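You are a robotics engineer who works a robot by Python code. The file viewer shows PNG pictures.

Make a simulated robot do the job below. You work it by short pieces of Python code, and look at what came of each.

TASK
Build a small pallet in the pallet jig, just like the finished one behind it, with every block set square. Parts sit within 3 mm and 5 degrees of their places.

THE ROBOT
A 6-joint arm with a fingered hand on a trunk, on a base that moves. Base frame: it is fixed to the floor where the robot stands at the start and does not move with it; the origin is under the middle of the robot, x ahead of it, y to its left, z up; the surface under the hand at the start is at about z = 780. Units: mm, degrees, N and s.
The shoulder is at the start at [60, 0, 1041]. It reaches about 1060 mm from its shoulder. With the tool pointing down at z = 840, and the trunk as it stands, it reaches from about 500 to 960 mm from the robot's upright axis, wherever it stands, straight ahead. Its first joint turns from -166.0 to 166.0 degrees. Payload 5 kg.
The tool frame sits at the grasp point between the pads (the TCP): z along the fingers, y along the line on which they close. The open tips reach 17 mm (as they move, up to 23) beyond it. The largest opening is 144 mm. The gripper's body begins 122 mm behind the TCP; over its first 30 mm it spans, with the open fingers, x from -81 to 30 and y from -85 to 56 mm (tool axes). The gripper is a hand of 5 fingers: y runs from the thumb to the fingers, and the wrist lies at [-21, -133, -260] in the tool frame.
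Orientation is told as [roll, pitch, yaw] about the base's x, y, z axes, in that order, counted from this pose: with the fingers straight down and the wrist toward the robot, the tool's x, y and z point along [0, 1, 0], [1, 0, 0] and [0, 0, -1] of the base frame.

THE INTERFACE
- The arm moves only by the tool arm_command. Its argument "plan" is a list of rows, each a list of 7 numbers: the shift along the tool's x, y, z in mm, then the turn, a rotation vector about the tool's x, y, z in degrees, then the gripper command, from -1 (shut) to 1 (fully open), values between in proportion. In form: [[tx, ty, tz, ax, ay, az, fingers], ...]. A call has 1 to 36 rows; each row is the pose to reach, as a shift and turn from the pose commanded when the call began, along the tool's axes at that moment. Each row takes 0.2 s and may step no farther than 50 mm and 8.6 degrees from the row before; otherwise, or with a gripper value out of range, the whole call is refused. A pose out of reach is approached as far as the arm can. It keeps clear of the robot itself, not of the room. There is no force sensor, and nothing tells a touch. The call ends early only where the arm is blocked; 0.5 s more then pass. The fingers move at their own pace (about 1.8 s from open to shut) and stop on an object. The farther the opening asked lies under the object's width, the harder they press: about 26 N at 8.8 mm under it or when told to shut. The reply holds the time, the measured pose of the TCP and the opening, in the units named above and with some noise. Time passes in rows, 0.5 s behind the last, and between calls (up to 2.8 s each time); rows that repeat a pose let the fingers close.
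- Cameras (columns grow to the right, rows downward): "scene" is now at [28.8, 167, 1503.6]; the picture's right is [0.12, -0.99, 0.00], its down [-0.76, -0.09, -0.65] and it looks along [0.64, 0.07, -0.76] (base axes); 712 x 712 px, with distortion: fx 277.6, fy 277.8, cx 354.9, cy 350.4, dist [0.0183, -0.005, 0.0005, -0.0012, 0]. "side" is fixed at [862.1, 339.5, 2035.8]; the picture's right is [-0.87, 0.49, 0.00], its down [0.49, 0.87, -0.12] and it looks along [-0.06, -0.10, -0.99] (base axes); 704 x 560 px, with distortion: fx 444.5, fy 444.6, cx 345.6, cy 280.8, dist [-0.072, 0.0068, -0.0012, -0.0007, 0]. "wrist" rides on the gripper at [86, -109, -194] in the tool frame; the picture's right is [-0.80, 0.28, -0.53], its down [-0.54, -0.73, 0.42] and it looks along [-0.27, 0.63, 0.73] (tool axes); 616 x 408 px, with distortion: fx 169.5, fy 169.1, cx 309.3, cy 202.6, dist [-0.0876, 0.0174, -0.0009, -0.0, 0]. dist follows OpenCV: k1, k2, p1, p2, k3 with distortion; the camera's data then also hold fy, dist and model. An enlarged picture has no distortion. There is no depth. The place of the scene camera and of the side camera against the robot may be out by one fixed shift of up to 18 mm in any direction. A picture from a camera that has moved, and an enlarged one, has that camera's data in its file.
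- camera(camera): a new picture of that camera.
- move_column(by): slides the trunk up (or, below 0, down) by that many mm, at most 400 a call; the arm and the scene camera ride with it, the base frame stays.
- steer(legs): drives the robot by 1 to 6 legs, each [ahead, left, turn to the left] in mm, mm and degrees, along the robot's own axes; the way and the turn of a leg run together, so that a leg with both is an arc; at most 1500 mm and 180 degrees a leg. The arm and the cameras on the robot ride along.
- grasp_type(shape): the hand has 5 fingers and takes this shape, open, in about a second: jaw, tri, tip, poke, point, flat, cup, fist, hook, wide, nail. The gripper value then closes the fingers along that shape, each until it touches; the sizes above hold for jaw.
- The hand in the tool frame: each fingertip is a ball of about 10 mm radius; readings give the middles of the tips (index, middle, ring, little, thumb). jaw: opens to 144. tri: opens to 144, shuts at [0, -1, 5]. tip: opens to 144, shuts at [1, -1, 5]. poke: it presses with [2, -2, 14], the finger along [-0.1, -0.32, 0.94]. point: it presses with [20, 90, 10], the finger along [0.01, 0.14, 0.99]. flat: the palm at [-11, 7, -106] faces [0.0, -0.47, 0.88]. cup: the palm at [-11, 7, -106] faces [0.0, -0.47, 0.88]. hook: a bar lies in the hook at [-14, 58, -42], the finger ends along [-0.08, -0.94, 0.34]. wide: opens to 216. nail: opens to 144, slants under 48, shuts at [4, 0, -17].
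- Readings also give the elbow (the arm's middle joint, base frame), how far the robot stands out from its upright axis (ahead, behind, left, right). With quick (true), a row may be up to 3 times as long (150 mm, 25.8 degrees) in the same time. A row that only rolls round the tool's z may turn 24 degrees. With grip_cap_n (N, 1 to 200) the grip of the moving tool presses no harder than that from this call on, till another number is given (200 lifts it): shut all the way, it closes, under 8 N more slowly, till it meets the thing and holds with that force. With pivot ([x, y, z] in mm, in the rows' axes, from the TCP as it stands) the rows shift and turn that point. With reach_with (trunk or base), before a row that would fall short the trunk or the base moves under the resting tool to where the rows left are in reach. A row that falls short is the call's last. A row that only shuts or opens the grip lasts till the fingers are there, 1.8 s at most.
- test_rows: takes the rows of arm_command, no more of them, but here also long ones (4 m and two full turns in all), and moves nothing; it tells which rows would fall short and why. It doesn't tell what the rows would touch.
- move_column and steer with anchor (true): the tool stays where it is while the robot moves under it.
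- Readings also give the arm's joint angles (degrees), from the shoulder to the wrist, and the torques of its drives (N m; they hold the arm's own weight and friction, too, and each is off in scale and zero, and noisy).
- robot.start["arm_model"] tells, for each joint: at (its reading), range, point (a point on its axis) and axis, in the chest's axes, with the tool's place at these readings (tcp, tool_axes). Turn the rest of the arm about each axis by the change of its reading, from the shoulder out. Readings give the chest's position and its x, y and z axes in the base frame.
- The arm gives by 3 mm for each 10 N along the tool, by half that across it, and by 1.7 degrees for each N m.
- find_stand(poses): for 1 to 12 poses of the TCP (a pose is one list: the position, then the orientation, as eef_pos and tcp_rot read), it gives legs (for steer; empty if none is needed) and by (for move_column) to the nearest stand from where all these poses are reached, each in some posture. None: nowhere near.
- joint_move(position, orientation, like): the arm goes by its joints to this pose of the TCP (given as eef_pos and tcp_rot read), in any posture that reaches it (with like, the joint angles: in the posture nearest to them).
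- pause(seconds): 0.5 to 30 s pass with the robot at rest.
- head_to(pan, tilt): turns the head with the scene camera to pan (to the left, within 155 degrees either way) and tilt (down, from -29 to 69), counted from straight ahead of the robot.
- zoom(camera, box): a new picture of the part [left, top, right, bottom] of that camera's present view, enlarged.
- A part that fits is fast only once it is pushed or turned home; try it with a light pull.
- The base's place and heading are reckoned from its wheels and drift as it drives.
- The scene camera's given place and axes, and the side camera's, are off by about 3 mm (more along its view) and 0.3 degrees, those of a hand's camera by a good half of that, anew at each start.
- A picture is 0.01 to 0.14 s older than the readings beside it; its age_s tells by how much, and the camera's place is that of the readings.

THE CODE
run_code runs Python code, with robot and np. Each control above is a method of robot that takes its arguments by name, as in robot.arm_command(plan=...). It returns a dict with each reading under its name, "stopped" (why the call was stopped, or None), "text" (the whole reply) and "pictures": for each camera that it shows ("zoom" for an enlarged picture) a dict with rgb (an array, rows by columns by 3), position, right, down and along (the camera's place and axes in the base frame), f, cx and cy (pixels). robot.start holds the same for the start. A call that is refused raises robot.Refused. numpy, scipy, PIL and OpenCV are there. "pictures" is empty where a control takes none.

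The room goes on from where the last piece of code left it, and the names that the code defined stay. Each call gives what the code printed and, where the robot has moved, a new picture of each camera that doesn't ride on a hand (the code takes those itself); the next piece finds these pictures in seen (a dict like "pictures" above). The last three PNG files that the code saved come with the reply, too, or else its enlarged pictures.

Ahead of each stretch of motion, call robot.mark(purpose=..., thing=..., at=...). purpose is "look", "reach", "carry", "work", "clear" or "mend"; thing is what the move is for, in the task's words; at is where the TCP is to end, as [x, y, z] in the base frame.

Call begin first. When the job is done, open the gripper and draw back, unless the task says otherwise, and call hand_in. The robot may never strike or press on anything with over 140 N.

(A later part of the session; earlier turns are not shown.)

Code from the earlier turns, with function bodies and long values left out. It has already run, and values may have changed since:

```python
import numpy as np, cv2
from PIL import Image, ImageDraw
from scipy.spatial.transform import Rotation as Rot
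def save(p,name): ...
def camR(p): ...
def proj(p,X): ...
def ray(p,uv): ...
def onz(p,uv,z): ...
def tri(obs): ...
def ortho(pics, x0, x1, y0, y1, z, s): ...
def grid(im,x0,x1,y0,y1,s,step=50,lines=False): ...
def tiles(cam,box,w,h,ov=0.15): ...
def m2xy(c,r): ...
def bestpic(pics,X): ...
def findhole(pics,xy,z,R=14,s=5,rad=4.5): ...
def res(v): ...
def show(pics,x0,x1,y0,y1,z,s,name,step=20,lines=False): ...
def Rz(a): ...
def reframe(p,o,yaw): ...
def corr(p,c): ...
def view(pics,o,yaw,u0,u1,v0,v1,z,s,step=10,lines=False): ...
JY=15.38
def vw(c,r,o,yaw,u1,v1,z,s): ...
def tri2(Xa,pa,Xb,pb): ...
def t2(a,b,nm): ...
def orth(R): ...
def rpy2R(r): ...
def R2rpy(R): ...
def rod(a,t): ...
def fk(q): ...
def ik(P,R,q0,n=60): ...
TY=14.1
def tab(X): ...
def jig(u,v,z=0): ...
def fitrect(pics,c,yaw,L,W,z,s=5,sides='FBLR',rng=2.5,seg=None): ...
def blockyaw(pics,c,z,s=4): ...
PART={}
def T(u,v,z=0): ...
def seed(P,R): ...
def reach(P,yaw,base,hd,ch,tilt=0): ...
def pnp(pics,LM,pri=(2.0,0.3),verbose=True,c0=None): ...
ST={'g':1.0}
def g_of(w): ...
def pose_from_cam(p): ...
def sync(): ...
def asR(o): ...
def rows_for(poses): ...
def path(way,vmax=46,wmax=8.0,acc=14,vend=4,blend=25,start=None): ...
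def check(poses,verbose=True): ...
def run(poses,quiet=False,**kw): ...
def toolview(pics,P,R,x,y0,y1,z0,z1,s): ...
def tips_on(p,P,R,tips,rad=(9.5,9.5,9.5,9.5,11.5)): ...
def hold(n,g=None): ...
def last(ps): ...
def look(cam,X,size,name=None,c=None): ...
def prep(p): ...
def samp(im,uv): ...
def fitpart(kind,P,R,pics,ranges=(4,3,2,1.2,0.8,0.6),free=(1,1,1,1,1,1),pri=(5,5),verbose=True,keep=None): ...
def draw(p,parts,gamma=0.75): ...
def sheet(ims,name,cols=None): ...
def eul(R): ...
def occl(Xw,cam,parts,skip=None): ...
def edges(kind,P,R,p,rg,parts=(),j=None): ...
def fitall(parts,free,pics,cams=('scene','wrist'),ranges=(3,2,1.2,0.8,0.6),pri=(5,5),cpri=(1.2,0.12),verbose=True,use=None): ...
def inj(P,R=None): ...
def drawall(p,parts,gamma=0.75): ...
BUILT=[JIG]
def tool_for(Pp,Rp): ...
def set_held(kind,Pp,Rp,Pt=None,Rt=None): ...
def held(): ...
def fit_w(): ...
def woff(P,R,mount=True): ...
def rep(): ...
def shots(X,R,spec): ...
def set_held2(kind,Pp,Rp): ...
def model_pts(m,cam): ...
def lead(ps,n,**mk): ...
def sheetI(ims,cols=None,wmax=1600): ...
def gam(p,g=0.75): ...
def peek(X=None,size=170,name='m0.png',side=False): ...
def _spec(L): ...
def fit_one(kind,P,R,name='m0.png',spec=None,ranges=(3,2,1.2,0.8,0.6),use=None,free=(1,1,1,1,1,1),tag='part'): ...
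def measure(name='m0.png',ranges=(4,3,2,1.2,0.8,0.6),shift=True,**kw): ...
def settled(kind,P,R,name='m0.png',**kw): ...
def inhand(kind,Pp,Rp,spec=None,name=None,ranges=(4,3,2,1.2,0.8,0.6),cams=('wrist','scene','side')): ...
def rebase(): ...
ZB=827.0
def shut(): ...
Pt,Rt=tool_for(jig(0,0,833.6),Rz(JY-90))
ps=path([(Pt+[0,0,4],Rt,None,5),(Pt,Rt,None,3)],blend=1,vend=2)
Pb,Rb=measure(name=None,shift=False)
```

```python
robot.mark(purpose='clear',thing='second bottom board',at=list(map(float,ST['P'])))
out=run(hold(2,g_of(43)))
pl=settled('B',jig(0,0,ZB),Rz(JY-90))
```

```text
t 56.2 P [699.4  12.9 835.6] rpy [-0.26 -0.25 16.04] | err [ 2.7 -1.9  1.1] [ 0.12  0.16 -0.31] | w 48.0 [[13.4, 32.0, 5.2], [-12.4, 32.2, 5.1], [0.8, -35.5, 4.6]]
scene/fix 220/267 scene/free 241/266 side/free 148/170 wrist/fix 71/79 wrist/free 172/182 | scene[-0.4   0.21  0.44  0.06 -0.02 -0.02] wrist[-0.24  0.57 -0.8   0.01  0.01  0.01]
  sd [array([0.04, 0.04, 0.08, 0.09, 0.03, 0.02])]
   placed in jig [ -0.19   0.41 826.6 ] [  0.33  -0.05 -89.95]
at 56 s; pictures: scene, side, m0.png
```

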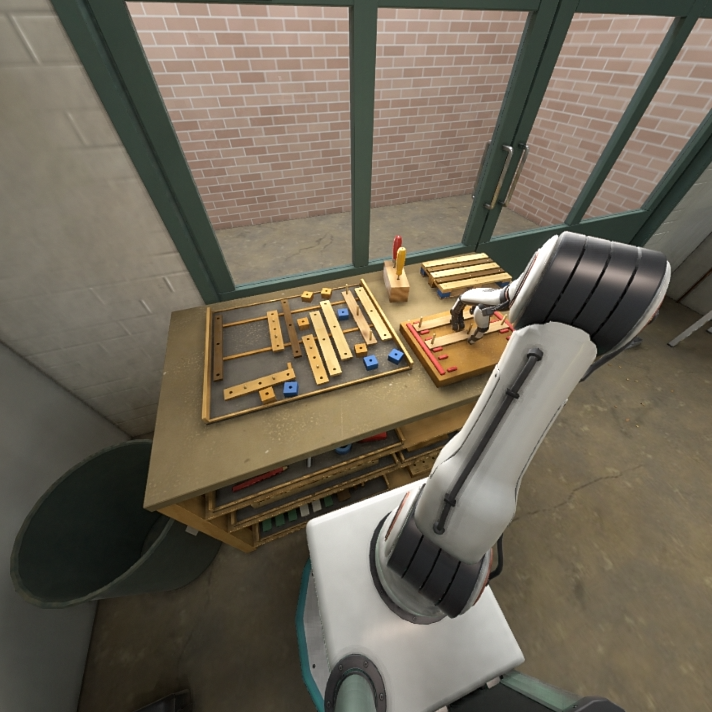

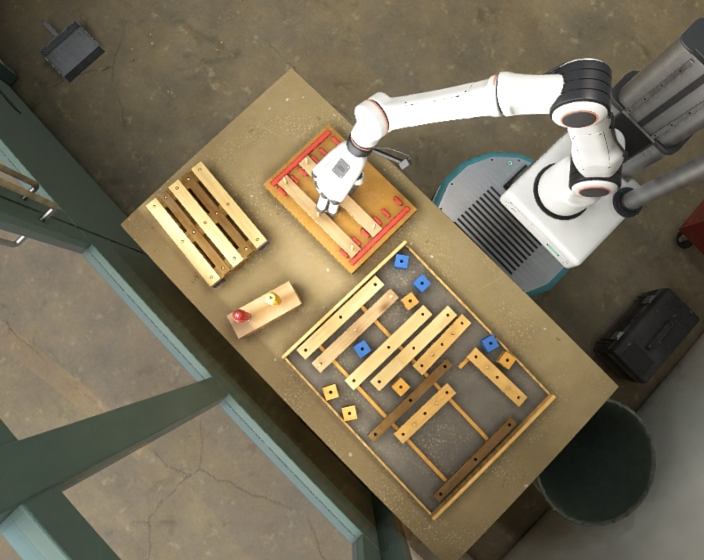

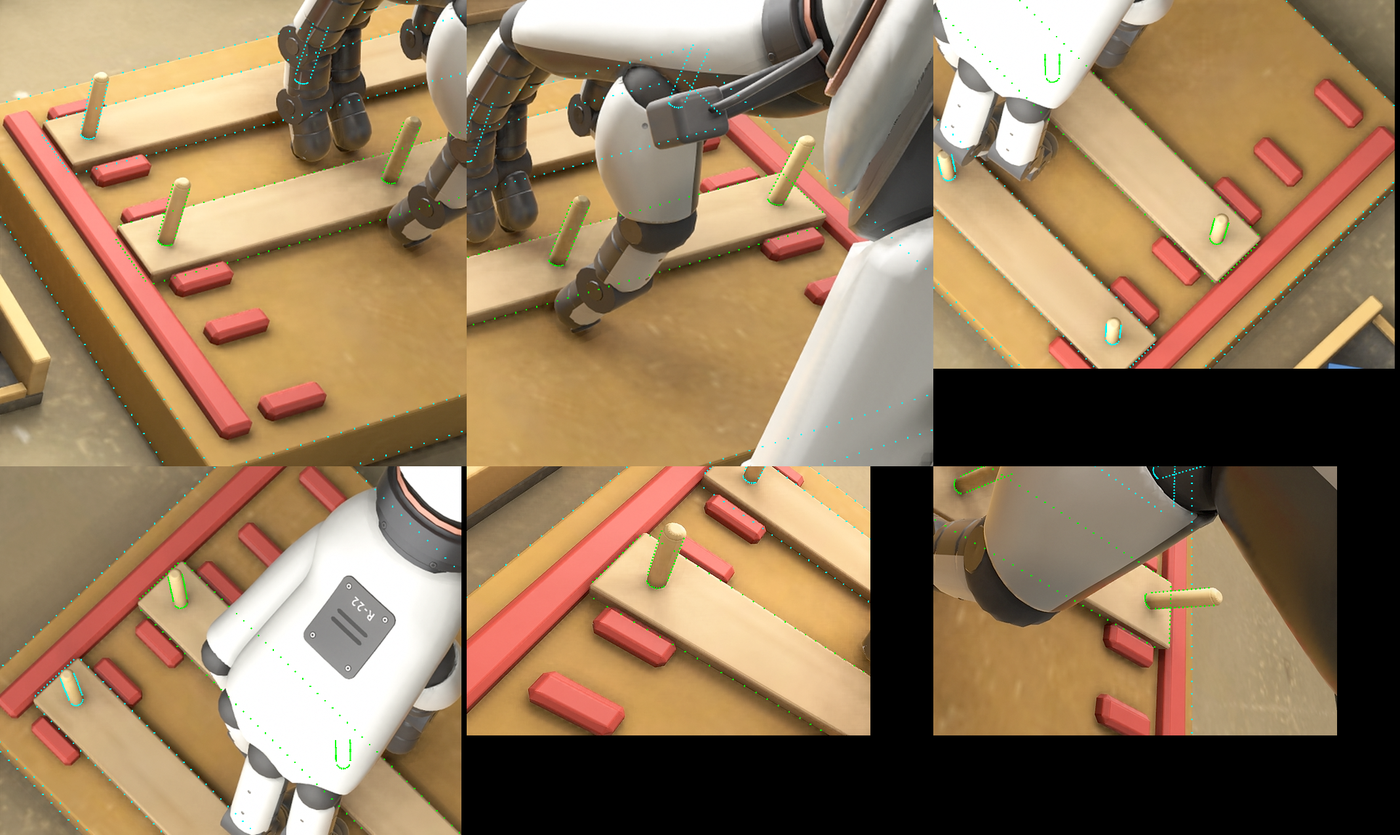

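```python
BUILT.append(('B',jig(-0.1,0.4,826.8),Rz(JY-89.96)))
ELOG=[([775,52,840],17,[1.8,-1.3,0.2]),([705,234,825],79,[1.1,0,0.9]),([706,233,836],79,[2.0,-0.3,0.4]),([767,63,841],15,[1.8,-2.8,0.4]),([768,65,838],15,[3.2,-1.2,2.2]),
      ([766,699,816],104,[0,0,0]),([767,702,806],104,[0.4,-1.3,1.0]),([767,702,824],104,[0.7,-0.5,1.2]),([701,10,842],16,[2.8,-3.3,0.3]),([699,13,836],16,[2.6,-1.9,1.4])]
def efeat(P,yaw): return np.array([1,(P[0]-720)/300,(P[1]-300)/400,np.sin(np.radians(yaw-15)),np.cos(np.radians(yaw-15))-0.6])
def efit():
    A=np.array([efeat(p,y) for p,y,e in ELOG]);b=np.array([e for p,y,e in ELOG]);ST['EW']=np.linalg.solve(A.T@A+np.diag([0,.4,.3,.6,.6]),A.T@b)
def E(P,R): return efeat(P,R2rpy(R)[2])@ST['EW']
efit();ST['raw']=ST['P'].copy();ST['P']=ST['raw']+E(ST['raw'],ST['R'])
def rows_for(poses):
    R0_=ST['R']
    return [[*map(float,R0_.T@(P-E(P,R)-ST['raw'])),*map(float,Rot.from_matrix(R0_.T@R).as_rotvec(degrees=True)),float(g)] for P,R,g in poses]
def run(poses,quiet=False,log=False,**kw):
    out=None
    for i in range(0,len(poses),36):
        ch=poses[i:i+36];out=robot.arm_command(plan=rows_for(ch),**kw)
        ST['P'],ST['R'],ST['g']=np.array(ch[-1][0],float),ch[-1][1],ch[-1][2];ST['r']=out;ST['raw']=ST['P']-E(ST['P'],ST['R'])
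        if out['stopped']:print('STOPPED',out['stopped']);print(out['text']);rep();raise RuntimeError('stopped')
    if not quiet:rep()
    if log:
        ELOG.append((ST['P'].copy(),R2rpy(ST['R'])[2],ST['Pm']-ST['raw']));efit();ST['P']=ST['raw']+E(ST['P'],ST['R'])
    return out
def rebase(): pass
def toward(Pdes): return np.array(Pdes)-(ST['Pm']-ST['P'])*0.7
Pg=PART['K1']['c'].copy();Pg[2]=809.5;yg=PART['K1']['yaw']
robot.mark(purpose='reach',thing='blue block',at=list(map(float,Pg)))
ps=path([(ST['P']+[0,0,68],None,g_of(43)),(Pg+[-10,-15,95],yg,g_of(50)),(Pg+[0,0,30],None,None),(Pg,None,None,16)],blend=20)
check(ps);out=run(ps,log=True)
peek(size=130)
```

```text
rows 16 min sv 50 max dq 11.8 err 0.0 q [ 7. 34. 90. -8. 22. -2.]
t 60.0 P [853.  403.5 809.2] rpy [-0.07  0.12  5.41] | err [-0.   1.5 -0.3] [-0.08  0.11 -0.16] | w 49.9 [[13.1, 35.2, 5.6], [-11.2, 34.7, 6.0], [0.8, -35.5, 4.6]]
at 60 s; pictures: scene, side, m0.png
```

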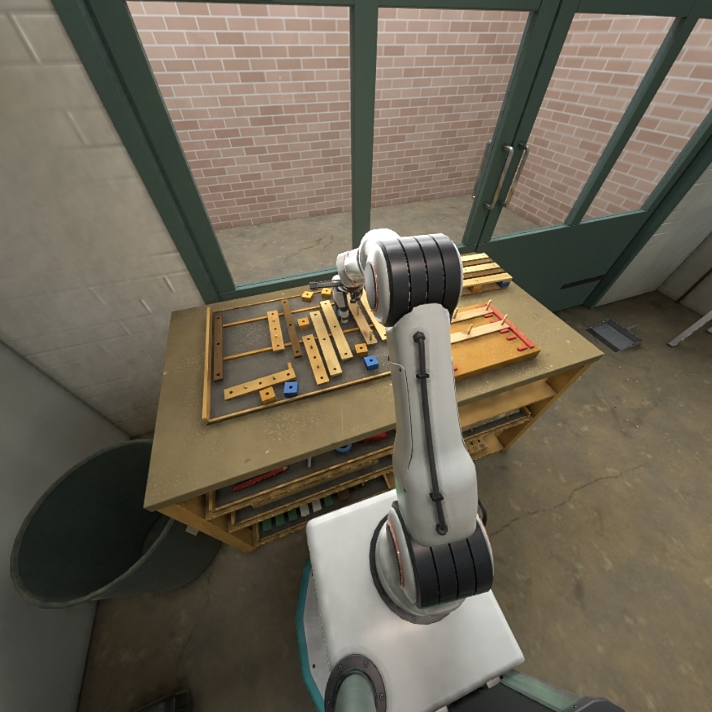

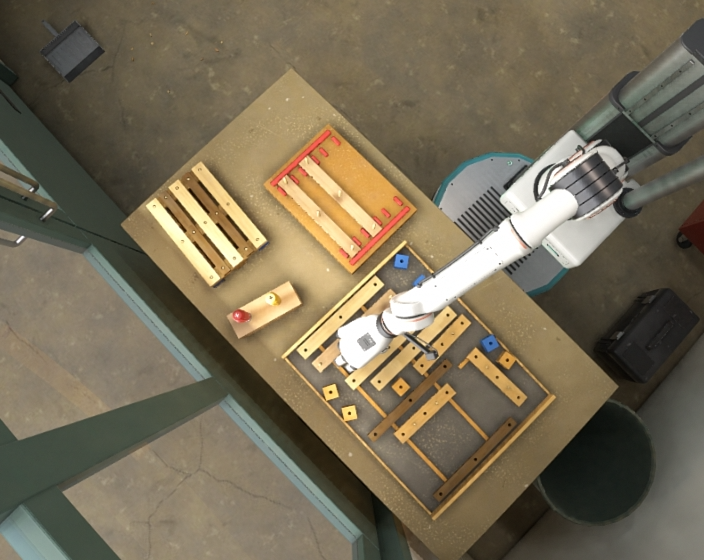

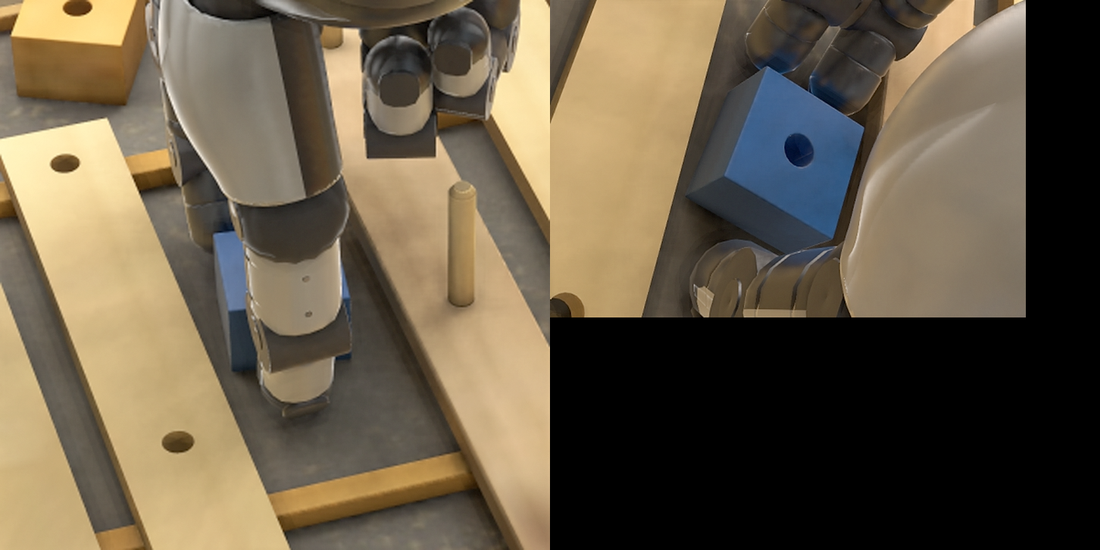

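```python
def pin_xy(u,v):
    b=min([p for p in BUILT if p[0]=='B'],key=lambda p:abs(inj(p[1])[0]-u))
    c=[b[1]+b[2]@[s,0,0] for s in(-132,0,132)];return min(c,key=lambda X:abs(inj(X)[1]-v))
def block_R(yaw): return Rz(yaw)
def grab_block(name):
    out=shut();yaw=R2rpy(ST['R'])[2]
    P=PART[name]['c'].copy();d=ST['Pm']-P;ty=ST['R'][:,1];P=P+ty*(d@ty)
    Pb,Rb=inhand(name[0],P,Rz(yaw-90),cams=('wrist',),ranges=(3,2,1.2,0.8,0.6))
    set_held2(name[0],Pb,Rb)
def carry_block(u,v,via=(),yaw=JY):
    X=pin_xy(u,v);Pt,Rt=tool_for([X[0],X[1],ZB+42+24+4.5],Rz(yaw-90));ST['tgt']=(u,v,yaw)
    robot.mark(purpose='carry',thing='block',at=list(map(float,Pt-[0,0,46])))
    ps=path([(ST['P']+[0,0,45],None,None),*via,(Pt+[0,0,22],Rt,None),(Pt,Rt,None,12)],blend=20)
    check(ps);run(ps,log=True)
grab_block('K1')
carry_block(82,-132,via=[(T(870,150,905),None,None),(T(790,-40,918),12,None)])
Pb,Rb=measure()
```

```text
t 62.0 P [853.5 403.3 809.1] rpy [-0.11  0.09  5.42] | err [ 0.5  0.6 -0.2] [-0.12  0.08 -0.15] | w 32.2 [[13.5, 25.7, 5.3], [-11.9, 25.5, 5.0], [-0.1, -26.4, 3.9]]
wrist/free 71/71 | 
  sd [array([0.6 , 0.79, 1.28, 0.66, 0.7 , 0.42])]
  in tool [-1.31 -0.05 -4.29] rot [-0.76  1.52 -2.13]
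rows 18 min sv 53 max dq 12.1 err 0.0 q [ 53.  54.  45.  14.  74. -89.]
t 66.7 P [ 813.2 -103.5  892.2] rpy [-1.66 -0.71 17.53] | err [ 0.4 -0.3 -1. ] [-0.23  0.01 -0.14] | w 32.4 [[13.5, 25.7, 5.3], [-13.0, 24.6, 5.0], [-0.1, -26.4, 3.9]]
scene/fix 170/193 scene/free 80/104 side/free 73/76 wrist/fix 42/54 wrist/free 101/103 | scene[ 0.05  0.31 -0.03  0.   -0.01 -0.  ] wrist[-0.74  0.5   0.2   0.01 -0.01  0.  ]
  sd [array([0.08, 0.05, 0.1 , 0.24, 0.18, 0.19])]
   held in jig [  81.37 -131.61  897.23] [  0.13  -0.67 -90.22]
at 67 s; pictures: scene, side, m0.png
```

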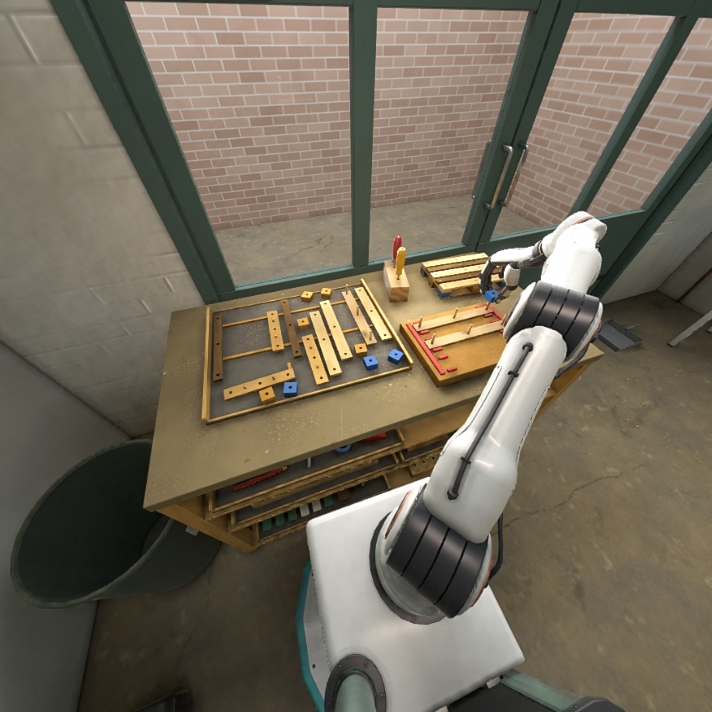

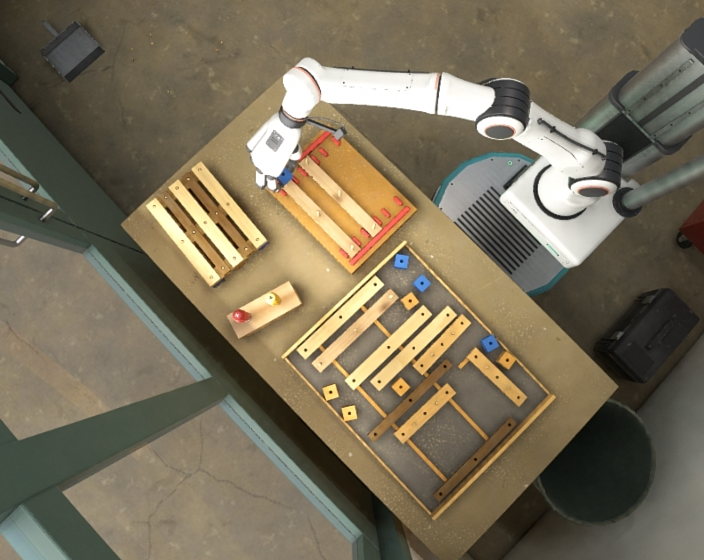

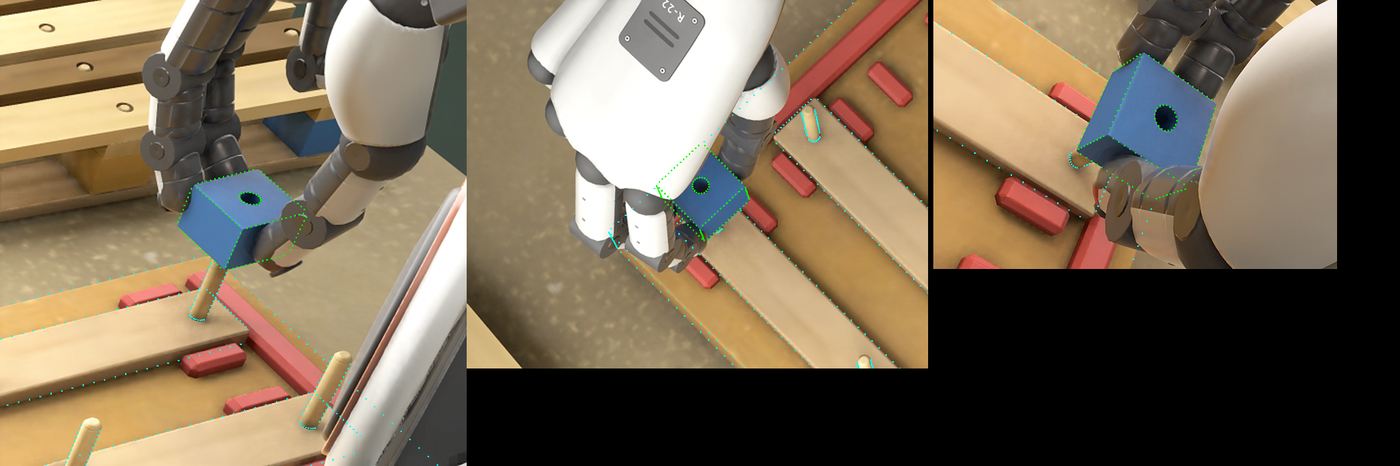

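```python
def block_goal(z):
    u,v,yaw=ST['tgt'];X=pin_xy(u,v);return tool_for([X[0],X[1],z],Rz(yaw-90))
Pt,Rt=block_goal(ZB+24+42-8)
ps=path([(Pt+[0,0,10],Rt,None,4),(Pt,Rt,None,4)],blend=1,vend=4);out=run(ps)
Pb,Rb=measure(name=None,shift=False)
if abs(Pb[2]-(ZB+58))<2.5:
    Pt,Rt=block_goal(ZB+24+0.2)
    ps=path([(Pt,Rt,None,14)],blend=0,vend=2);out=run(ps)
    Pb,Rb=measure(shift=False)
```

```text
t 68.1 P [ 812.4 -102.8  881.3] rpy [-0.64 -0.38 17.5 ] | err [-1.1  0.5  0.6] [ 0.03  0.33 -0.37] | w 32.4 [[13.5, 25.7, 5.3], [-13.0, 24.6, 5.0], [-0.1, -26.4, 3.9]]
scene/fix 160/198 scene/free 79/105 side/free 73/81 wrist/fix 37/41 wrist/free 102/105 | scene[-0.29  0.15  0.17 -0.    0.    0.04] wrist[ 0.25  0.65 -0.25  0.02 -0.01  0.02]
  sd [array([0.08, 0.06, 0.1 , 0.24, 0.18, 0.19])]
   held in jig [  82.28 -131.34  885.07] [  0.02   0.27 -89.84]
t 69.3 P [ 812.3 -102.5  848. ] rpy [-0.62 -0.49 17.4 ] | err [-1.   1.5  1.3] [ 0.35  0.29 -0.31] | w 32.4 [[13.5, 25.7, 5.3], [-13.0, 24.6, 5.0], [-0.1, -26.4, 3.9]]
scene/fix 194/211 scene/free 69/85 side/free 65/66 wrist/fix 40/44 wrist/free 83/86 | scene[-0.36  0.14  0.1   0.02 -0.02  0.01] wrist[-0.69 -0.14 -0.77  0.01  0.04 -0.01]
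  sd [array([0.07, 0.06, 0.11, 0.27, 0.2 , 0.2 ])]
   held in jig [  81.   -131.45  851.03] [  0.     0.03 -89.93]
at 69 s; pictures: scene, side, m0.png
```

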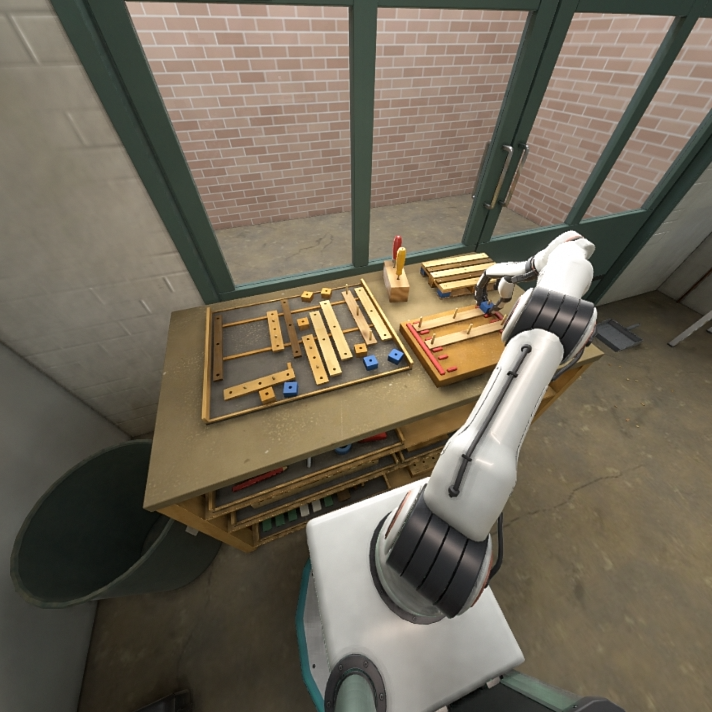

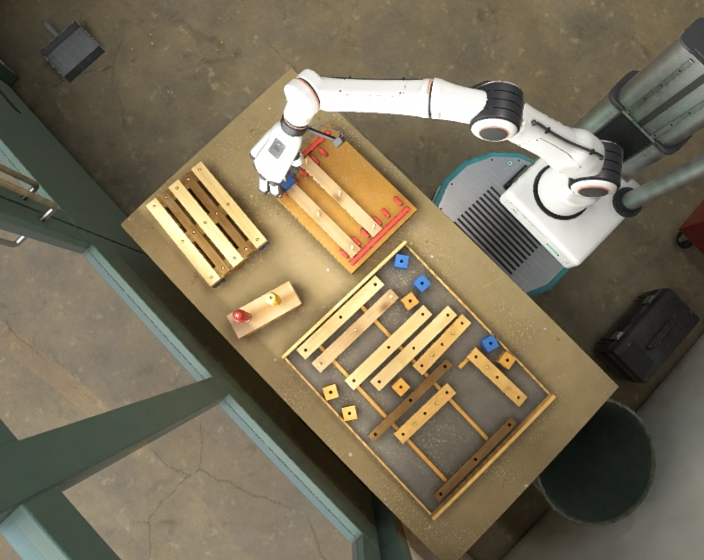

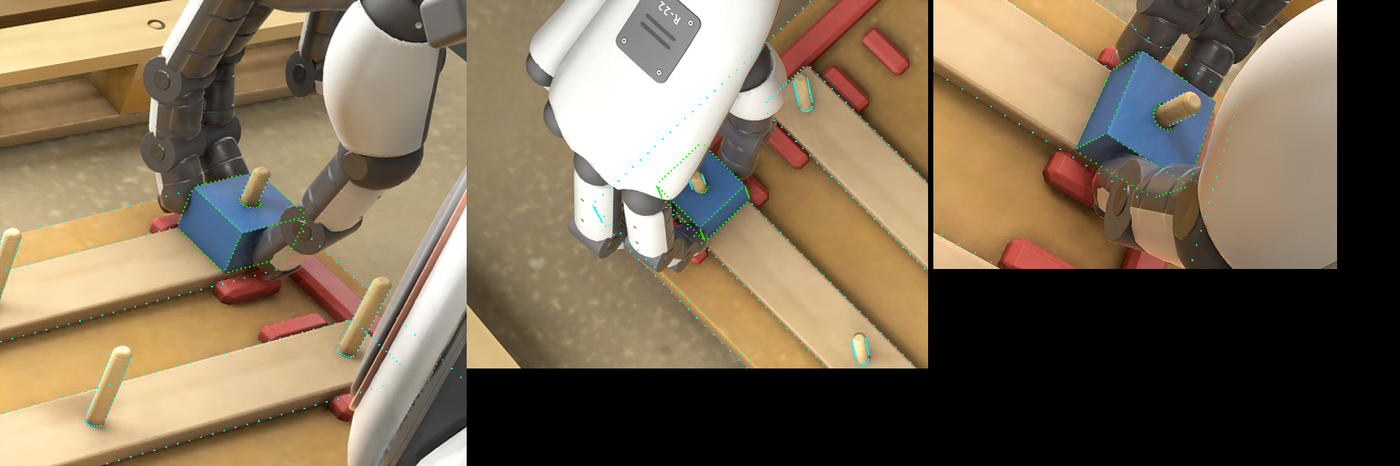

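```python
def release(w,thing):
    robot.mark(purpose='clear',thing=thing,at=list(map(float,ST['P'])))
    return run(hold(2,g_of(w)))
release(48,'blue block')
pl=settled('K',*held()[1:],name=None);BUILT.append(pl)
def sv_at(P,yaw):
    r=ST['r'];C=np.array(r['chest position']);Rb=orth(np.array(r['chest axes']).T);p=Rb.T@(np.array(P)-woff(np.array(P),np.eye(3),False)-C);R=Rb.T@asR(yaw)
    q,e,sv=ik(p,R,seed(p,R));return round(sv if e<0.5 else -e),q.round()
for u in(885,895,903):print(u,sv_at(T(u,143,806),104.1),sv_at(T(u,143,830),104.1),sv_at(T(u,143,806),-75.9))
Image.new('RGB',(8,8)).save('m0.png')
```

```text
t 71.0 P [ 812.7 -102.1  848. ] rpy [-0.65 -0.48 17.42] | err [-0.6  1.9  1.2] [ 0.32  0.29 -0.3 ] | w 50.1 [[13.3, 33.5, 5.0], [-13.2, 34.2, 5.0], [0.2, -35.8, 4.2]]
scene/fix 206/210 scene/free 76/95 side/free 72/72 wrist/fix 43/47 wrist/free 94/94 | scene[-0.64  0.53  0.52 -0.01  0.    0.02] wrist[-0.6  -0.15 -0.78  0.01  0.03 -0.01]
  sd [array([0.07, 0.06, 0.11, 0.25, 0.19, 0.19])]
   placed in jig [  81.34 -131.45  851.01] [ -0.02  -0.27 -89.69]
885 (42, array([  19.,   65.,   36.,   -2.,  112., -149.])) (38, array([  19.,   65.,   34.,   -4.,  116., -149.])) (84, array([ -2.,  46.,  71., -64.,  83.,  84.]))
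895 (28, array([  19.,   70.,   28.,   -4.,  117., -149.])) (23, array([  19.,   70.,   25.,   -6.,  121., -149.])) (81, array([ -2.,  47.,  68., -64.,  84.,  83.]))
903 (2, array([  18.,   78.,   13.,   -9.,  125., -150.])) (-19, array([  18.,   77.,   11.,  -10.,  129., -150.])) (78, array([ -2.,  49.,  65., -64.,  85.,  82.]))
at 71 s; pictures: scene, side, m0.png
```

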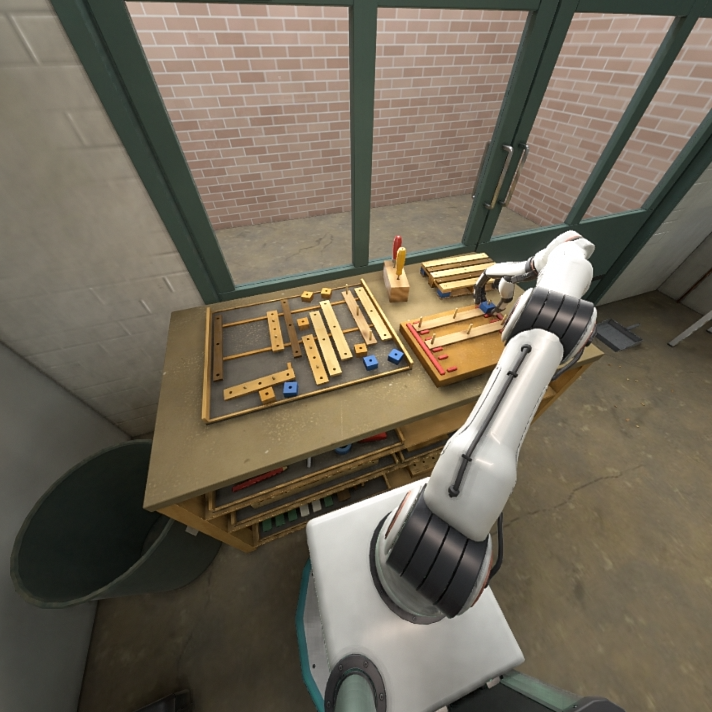

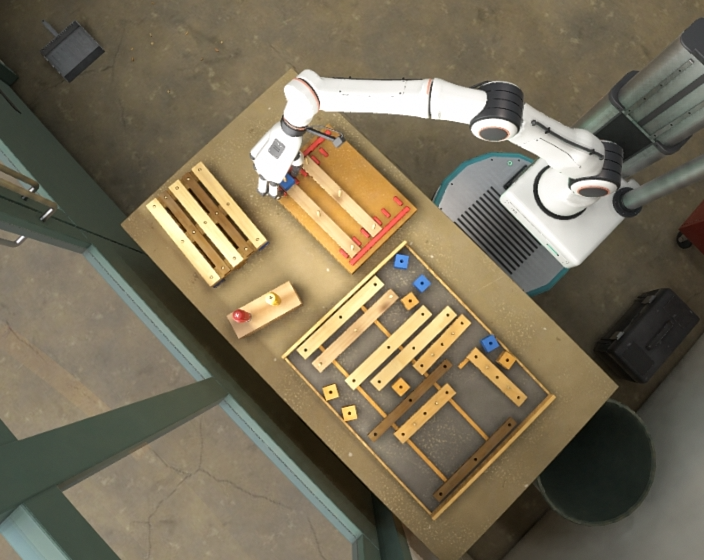

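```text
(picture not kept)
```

```python
def reach_block(name,yaw,w=48,dz=809.5,shift=(0,0),via=(),up=900):
    Pg=PART[name]['c'].copy();Pg[2]=dz;Pg[:2]+=Rz(TY)[:2,:2]@shift
    robot.mark(purpose='reach',thing=('blue' if name[0]=='K' else 'plain')+' block',at=list(map(float,Pg)))
    d=ST['P']-Pg;d[2]=0;d/=np.linalg.norm(d)
    P0=ST['P'].copy();P0[2]=up+8
    ps=path([(P0,None,None),*via,(Pg+d*12+[0,0,85],yaw,g_of(w)),(Pg+[0,0,30],None,None),(Pg,None,None,16)],blend=20)
    assert check(ps);run(ps,log=True)
reach_block('K2',PART['K2']['yaw']+90)
peek(size=130)
```

```text
rows 18 min sv 55 max dq 8.5 err 0.0 q [  24.   28.   99.   10.   87. -156.]
t 75.6 P [620.1 326.4 809.7] rpy [  0.15  -0.09 103.81] | err [0.1 0.1 0.2] [ 0.05  0.17 -0.33] | w 50.2 [[13.3, 33.5, 5.0], [-13.2, 34.2, 5.0], [0.2, -35.8, 4.2]]
at 76 s; pictures: scene, side, m0.png
```

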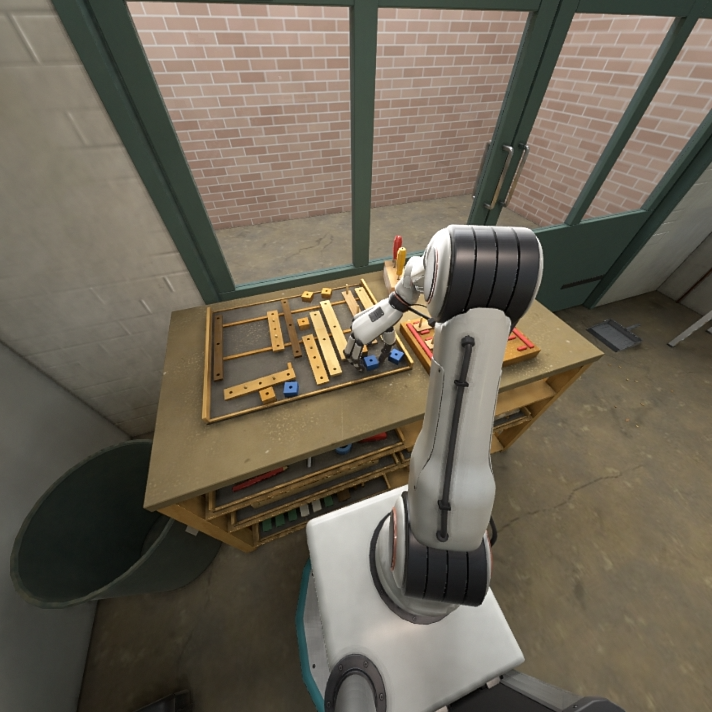

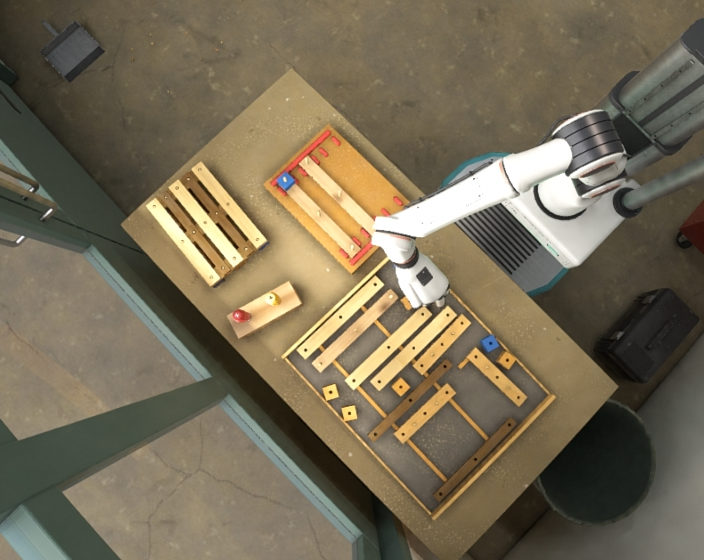

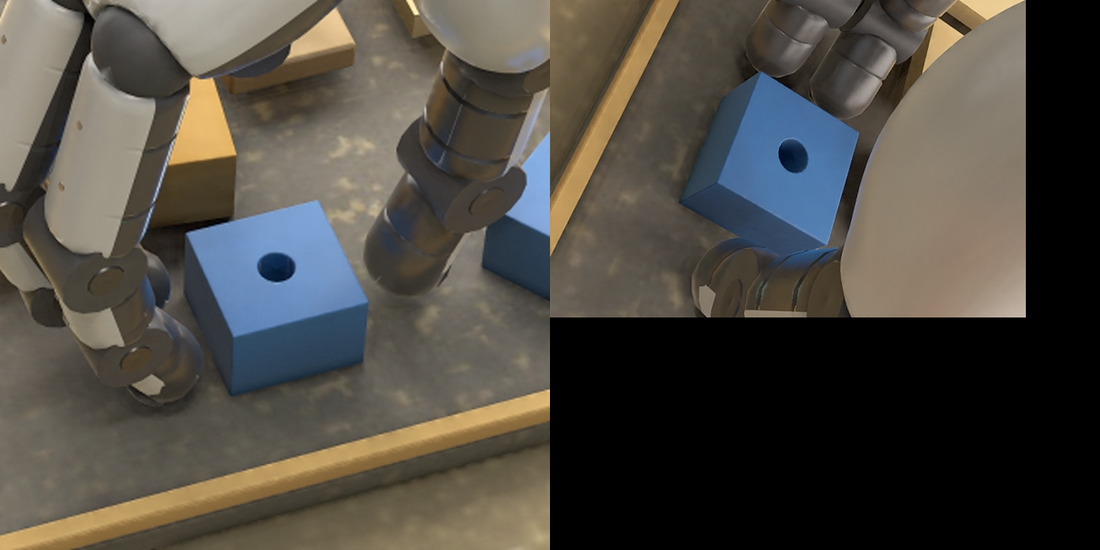

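```python
def thread_block(name='m0.png'):
    Pb,Rb=measure(name=name)
    u,v,yaw=ST['tgt'];X=pin_xy(u,v);off=np.linalg.norm(Pb[:2]-X[:2])
    assert off<4 and Pb[2]>ZB+66+1,'check'
    Pt,Rt=block_goal(ZB+24+0.0)
    ps=path([(Pt+[0,0,44.5],Rt,None,3),(Pt+[0,0,36],None,None,4),(Pt,None,None,14)],blend=0.5,vend=2);run(ps)
    Pb,Rb=measure(name=name,shift=False,ranges=(2.5,2,1.2,0.8,0.6))
    return abs(Pb[2]-(ZB+24))<1.5
def finish_block(kind):
    release(48,'block');pl=settled(kind,*held()[1:],name='m0.png');BUILT.append(pl)
grab_block('K2')
carry_block(82,132,via=[(T(700,120,905),75,None)])
if thread_block():finish_block('K')
```

```text
t 77.1 P [620.  326.5 809.8] rpy [  0.14  -0.08 103.81] | err [-0.1  0.2  0.2] [ 0.04  0.15 -0.33] | w 32.9 [[12.7, 23.1, 5.4], [-13.1, 27.4, 4.8], [-0.8, -31.5, 3.5]]
wrist/free 110/111 | 
  sd [array([0.21, 0.23, 0.43, 0.37, 0.3 , 0.28])]
  in tool [-0.03 -3.44 -2.87] rot [0.2  0.06 3.7 ]
rows 17 min sv 79 max dq 8.7 err 0.0 q [ 36.  19. 100.  25.  40. -69.]
t 80.9 P [746.6 150.5 893.1] rpy [-0.11  0.53 11.82] | err [-0.1 -0.5 -1.5] [ 0.04  0.28 -0.19] | w 30.2 [[12.7, 23.1, 5.4], [-13.3, 24.2, 5.0], [0.1, -27.3, 3.8]]
scene/fix 186/217 scene/free 86/88 side/free 23/23 wrist/fix 41/49 wrist/free 73/74 | scene[ 0.28  0.29 -0.09  0.04 -0.04 -0.04] wrist[ 0.23 -0.02  0.61 -0.01 -0.01  0.  ]
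  sd [array([0.09, 0.13, 0.16, 0.31, 0.28, 0.23])]
   held in jig [ 83.76 131.82 897.66] [ -1.57  -0.44 -90.43]
t 83.1 P [745.1 150.3 848.8] rpy [ 0.26 -1.   12.21] | err [ 0.1 -0.5  1. ] [-0.11  0.26 -0.23] | w 30.2 [[12.7, 23.1, 5.4], [-13.3, 24.2, 5.0], [0.1, -27.3, 3.8]]
scene/fix 143/158 scene/free 46/46 side/free 20/20 wrist/fix 53/54 wrist/free 59/59 | scene[ 0.41  0.2  -0.08  0.06 -0.04 -0.06] wrist[-0.1   0.01 -0.42 -0.   -0.   -0.01]
  sd [array([0.1 , 0.14, 0.19, 0.35, 0.36, 0.31])]
   held in jig [ 81.9  132.16 852.09] [  0.13   0.05 -89.94]
t 84.8 P [745.1 150.1 848.8] rpy [ 0.23 -1.01 12.22] | err [ 0.1 -0.7  1. ] [-0.14  0.24 -0.23] | w 49.1 [[11.7, 35.4, 5.3], [-11.7, 33.7, 4.2], [0.4, -35.4, 4.0]]
scene/fix 139/162 scene/free 52/52 side/free 16/17 wrist/fix 58/60 wrist/free 63/65 | scene[ 0.17  0.14  0.1   0.04 -0.03 -0.02] wrist[ 0.13  0.18 -0.65 -0.01  0.    0.01]
  sd [array([0.13, 0.18, 0.24, 0.36, 0.34, 0.31])]
   placed in jig [ 82.15 132.06 850.82] [ -0.2    0.19 -89.44]
at 85 s; pictures: scene, side, m0.png
```

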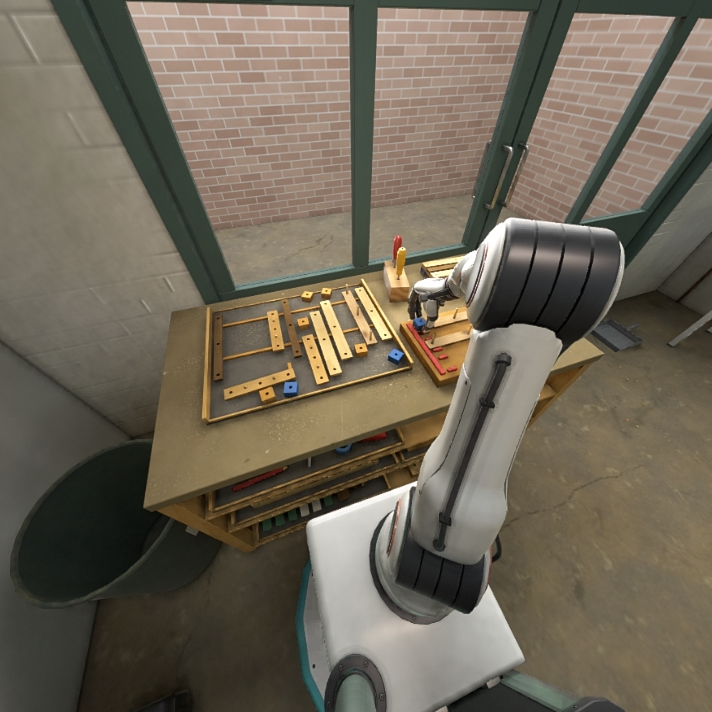

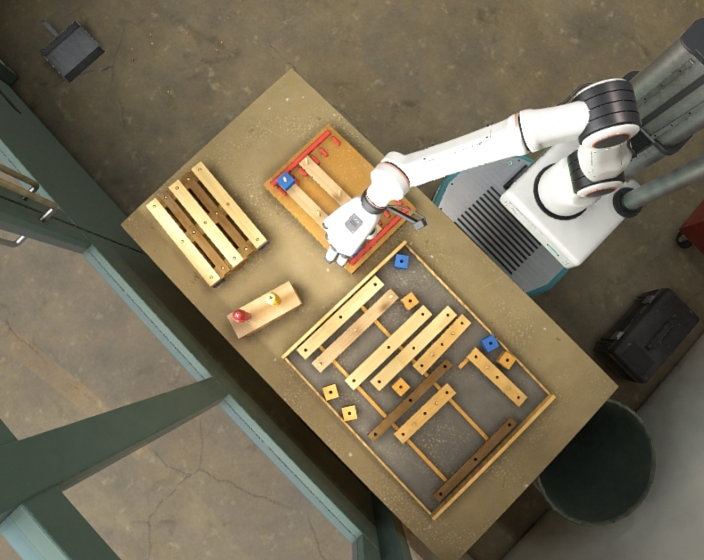

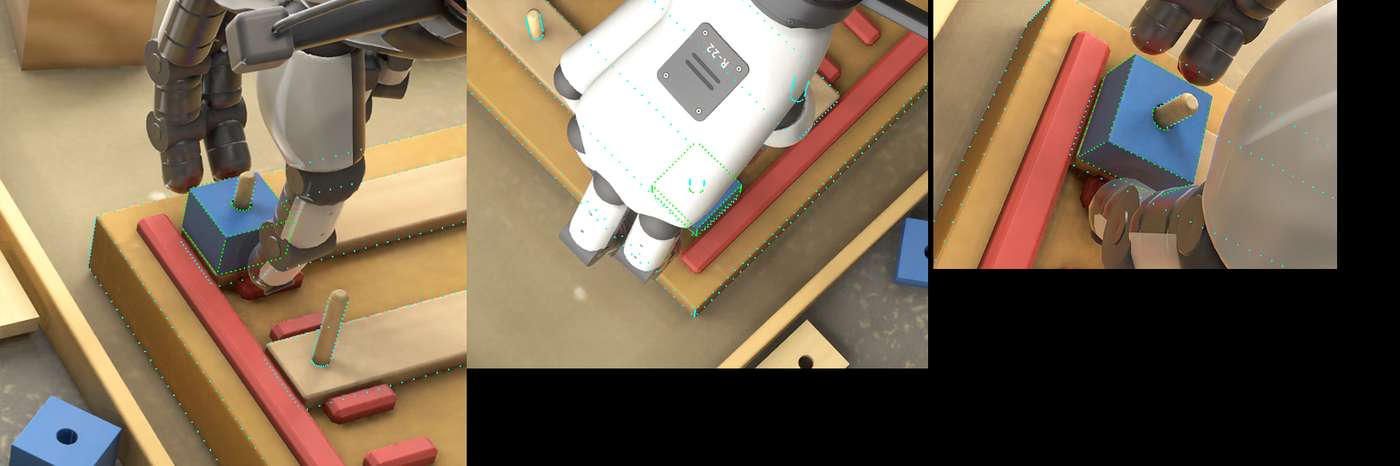

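```python
def shut(n=4): return run(hold(n,-1.0))
reach_block('N4',PART['N4']['yaw'],w=47,shift=(0,2))
peek(size=130,name='m1.png')
assert np.linalg.norm(ST['Pm']-ST['P'])<3
grab_block('N4')
carry_block(82,0,via=[(T(745,120,905),None,None)])
if thread_block():finish_block('N')
```

```text
rows 12 min sv 17 max dq 14.2 err 0.0 q [ 11.  10. 126.  21.   9. -29.]
t 87.6 P [673.7 355.5 809.4] rpy [0.06 0.27 6.71] | err [ 0.6  1.2 -0.1] [ 0.03  0.28 -0.48] | w 48.7 [[11.5, 34.2, 6.8], [-11.7, 33.7, 4.2], [0.4, -35.4, 4.0]]
t 89.5 P [674.8 354.7 809.8] rpy [0.13 0.11 6.71] | err [ 1.5 -0.   0.4] [ 0.11  0.12 -0.48] | w 30.1 [[12.1, 23.6, 6.1], [-13.1, 25.4, 4.3], [0.8, -28.2, 3.7]]
wrist/free 116/120 | 
  sd [array([0.19, 0.23, 0.4 , 0.37, 0.29, 0.27])]
  in tool [-2.17 -1.84 -3.09] rot [-1.01 -1.54  3.96]
rows 14 min sv 21 max dq 11.4 err 0.0 q [ 46.  32.  81.  24.  53. -80.]
t 93.5 P [781.5  25.5 895.1] rpy [ 1.49 -0.98 11.67] | err [ 1.9 -0.1  0.6] [ 0.01  0.05 -0.22] | w 29.9 [[13.0, 22.0, 5.6], [-12.3, 24.0, 5.1], [0.8, -28.2, 3.7]]
scene/fix 298/334 scene/free 102/108 side/free 68/79 wrist/fix 41/48 wrist/free 112/117 | scene[-0.39 -0.13  0.33  0.01 -0.    0.05] wrist[-0.86  0.79 -0.37  0.03  0.04  0.01]
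  sd [array([0.06, 0.06, 0.1 , 0.24, 0.18, 0.19])]
   held in jig [ 82.68   1.59 898.54] [ -0.66  -0.89 -89.18]
t 95.6 P [779.5  23.7 849.2] rpy [ 2.51 -1.52 10.56] | err [-0.1 -0.3  2.1] [ 0.07  0.1  -0.5 ] | w 29.3 [[13.0, 22.0, 5.6], [-12.3, 24.0, 5.1], [0.8, -28.2, 3.7]]
scene/fix 268/307 scene/free 82/92 side/free 64/77 wrist/fix 39/43 wrist/free 100/110 | scene[-0.49 -0.2   0.55  0.01 -0.    0.06] wrist[-0.5   0.97 -1.1   0.04  0.04  0.01]
  sd [array([0.07, 0.07, 0.11, 0.27, 0.2 , 0.2 ])]
   held in jig [ 80.69   0.34 851.38] [  0.23  -0.21 -90.32]
t 97.3 P [779.4  23.9 849. ] rpy [ 2.52 -1.57 10.55] | err [-0.2 -0.1  1.9] [ 0.1   0.06 -0.51] | w 48.1 [[13.2, 33.7, 5.5], [-12.2, 33.8, 4.8], [-0.1, -36.7, 4.2]]
scene/fix 270/306 scene/free 84/103 side/free 72/79 wrist/fix 50/51 wrist/free 108/114 | scene[-0.16 -0.17  0.33  0.01 -0.01  0.05] wrist[-0.71  0.92 -0.84  0.05  0.03 -0.  ]
  sd [array([0.07, 0.07, 0.11, 0.24, 0.21, 0.19])]
   placed in jig [ 80.91   0.41 851.16] [ -0.28  -0.32 -90.33]
at 97 s; pictures: scene, side, m1.png, m0.png
```

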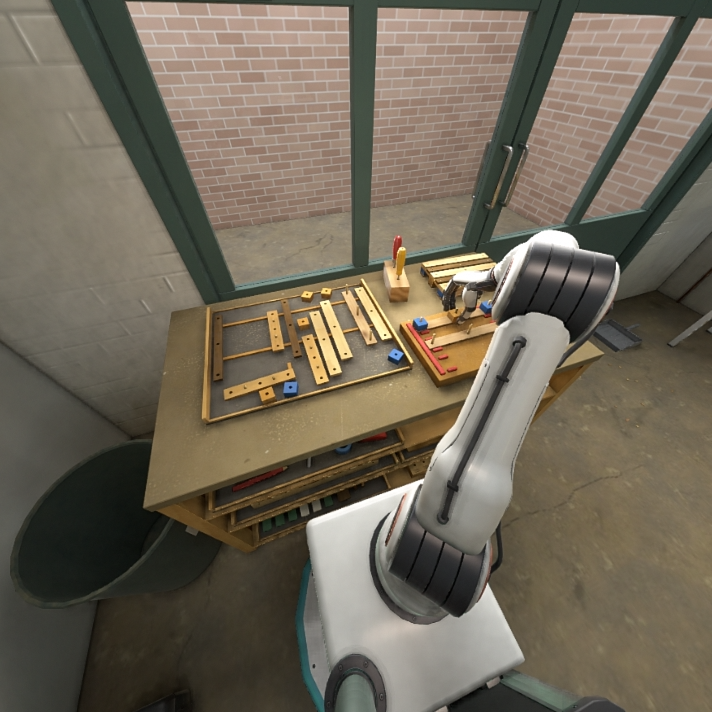

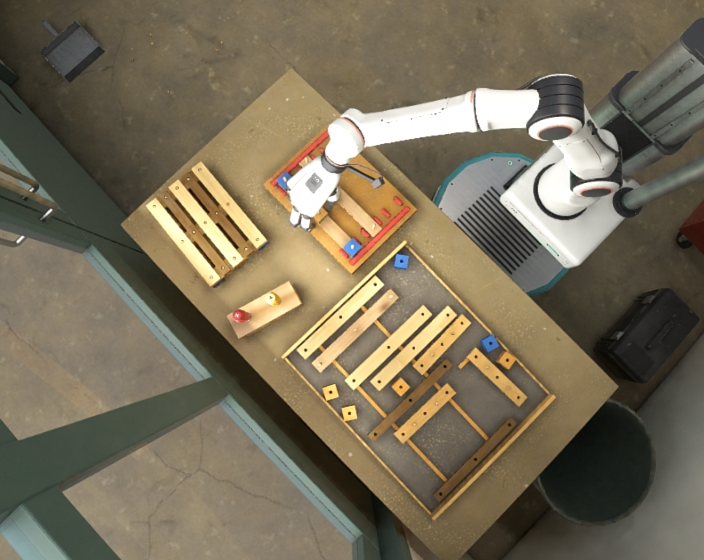

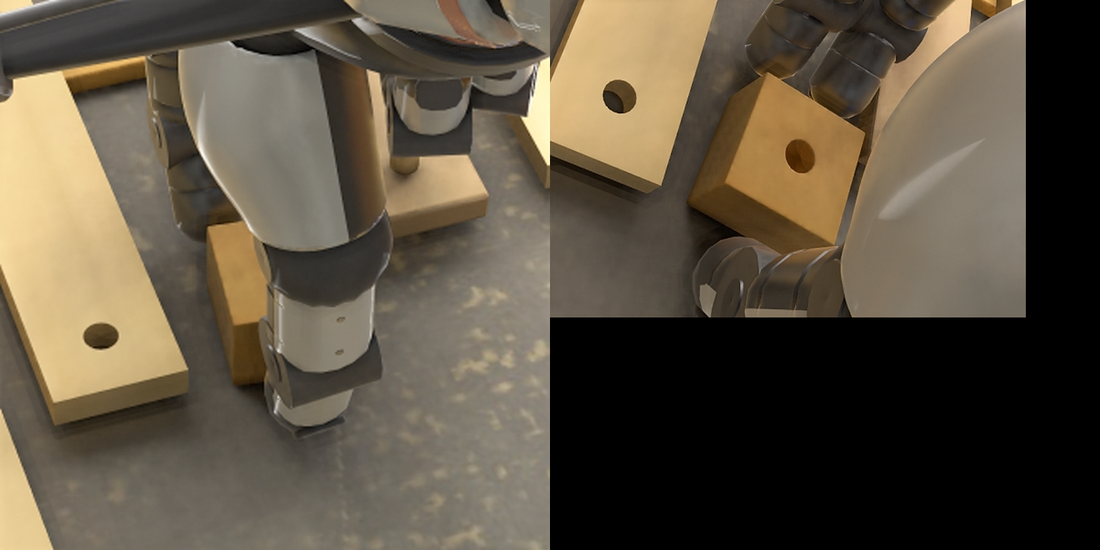

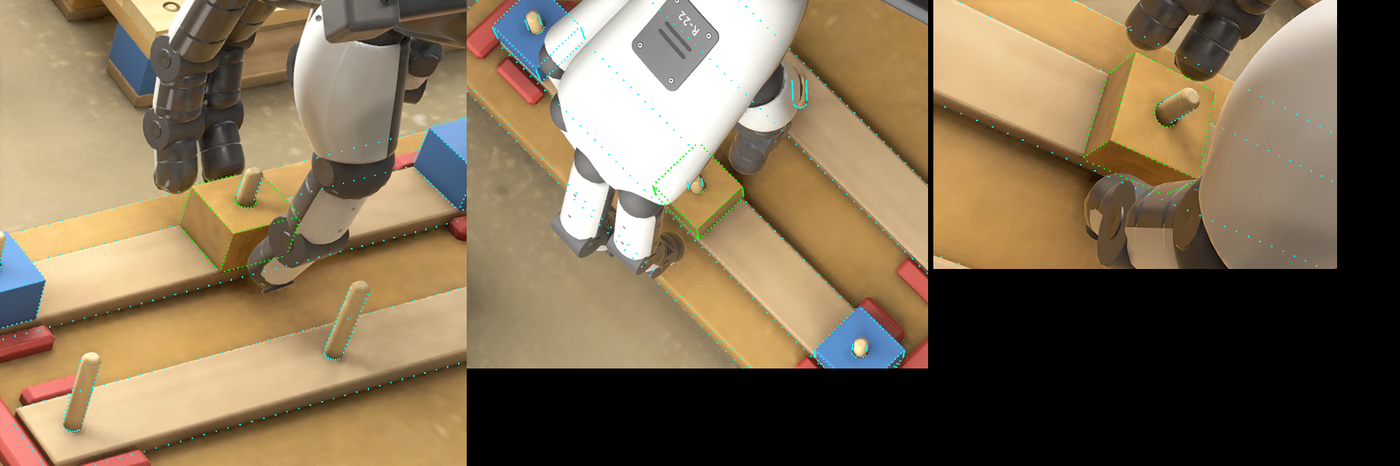

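```python
tg=T(903,139.3,817.7)
robot.mark(purpose='reach',thing='third bottom board',at=list(map(float,T(903,154,806))))
P0=ST['P'].copy();P0[2]=910
ps=path([(P0,None,None),(tg+[-15,-15,85],-75.9,g_of(44)),(tg+[0,0,35],None,None),(tg,None,None,14)],blend=20)
assert check(ps);run(ps,log=True);print(tab(ST['Pm']))
peek(size=150,side=True)
```

```text
rows 19 min sv 65 max dq 25.8 err 0.0 q [ -2.  48.  65. -64.  86.  81.]
t 102.3 P [841.8 354.2 818.6] rpy [ -0.02   0.08 -76.18] | err [-0.1 -0.9  0.9] [ 0.07  0.04 -0.28] | w 44.9 [[13.0, 31.2, 6.0], [-12.2, 32.2, 5.4], [0.2, -33.9, 3.9]]
[902.70099156 138.49220868]
at 102 s; pictures: scene, side, m0.png
```

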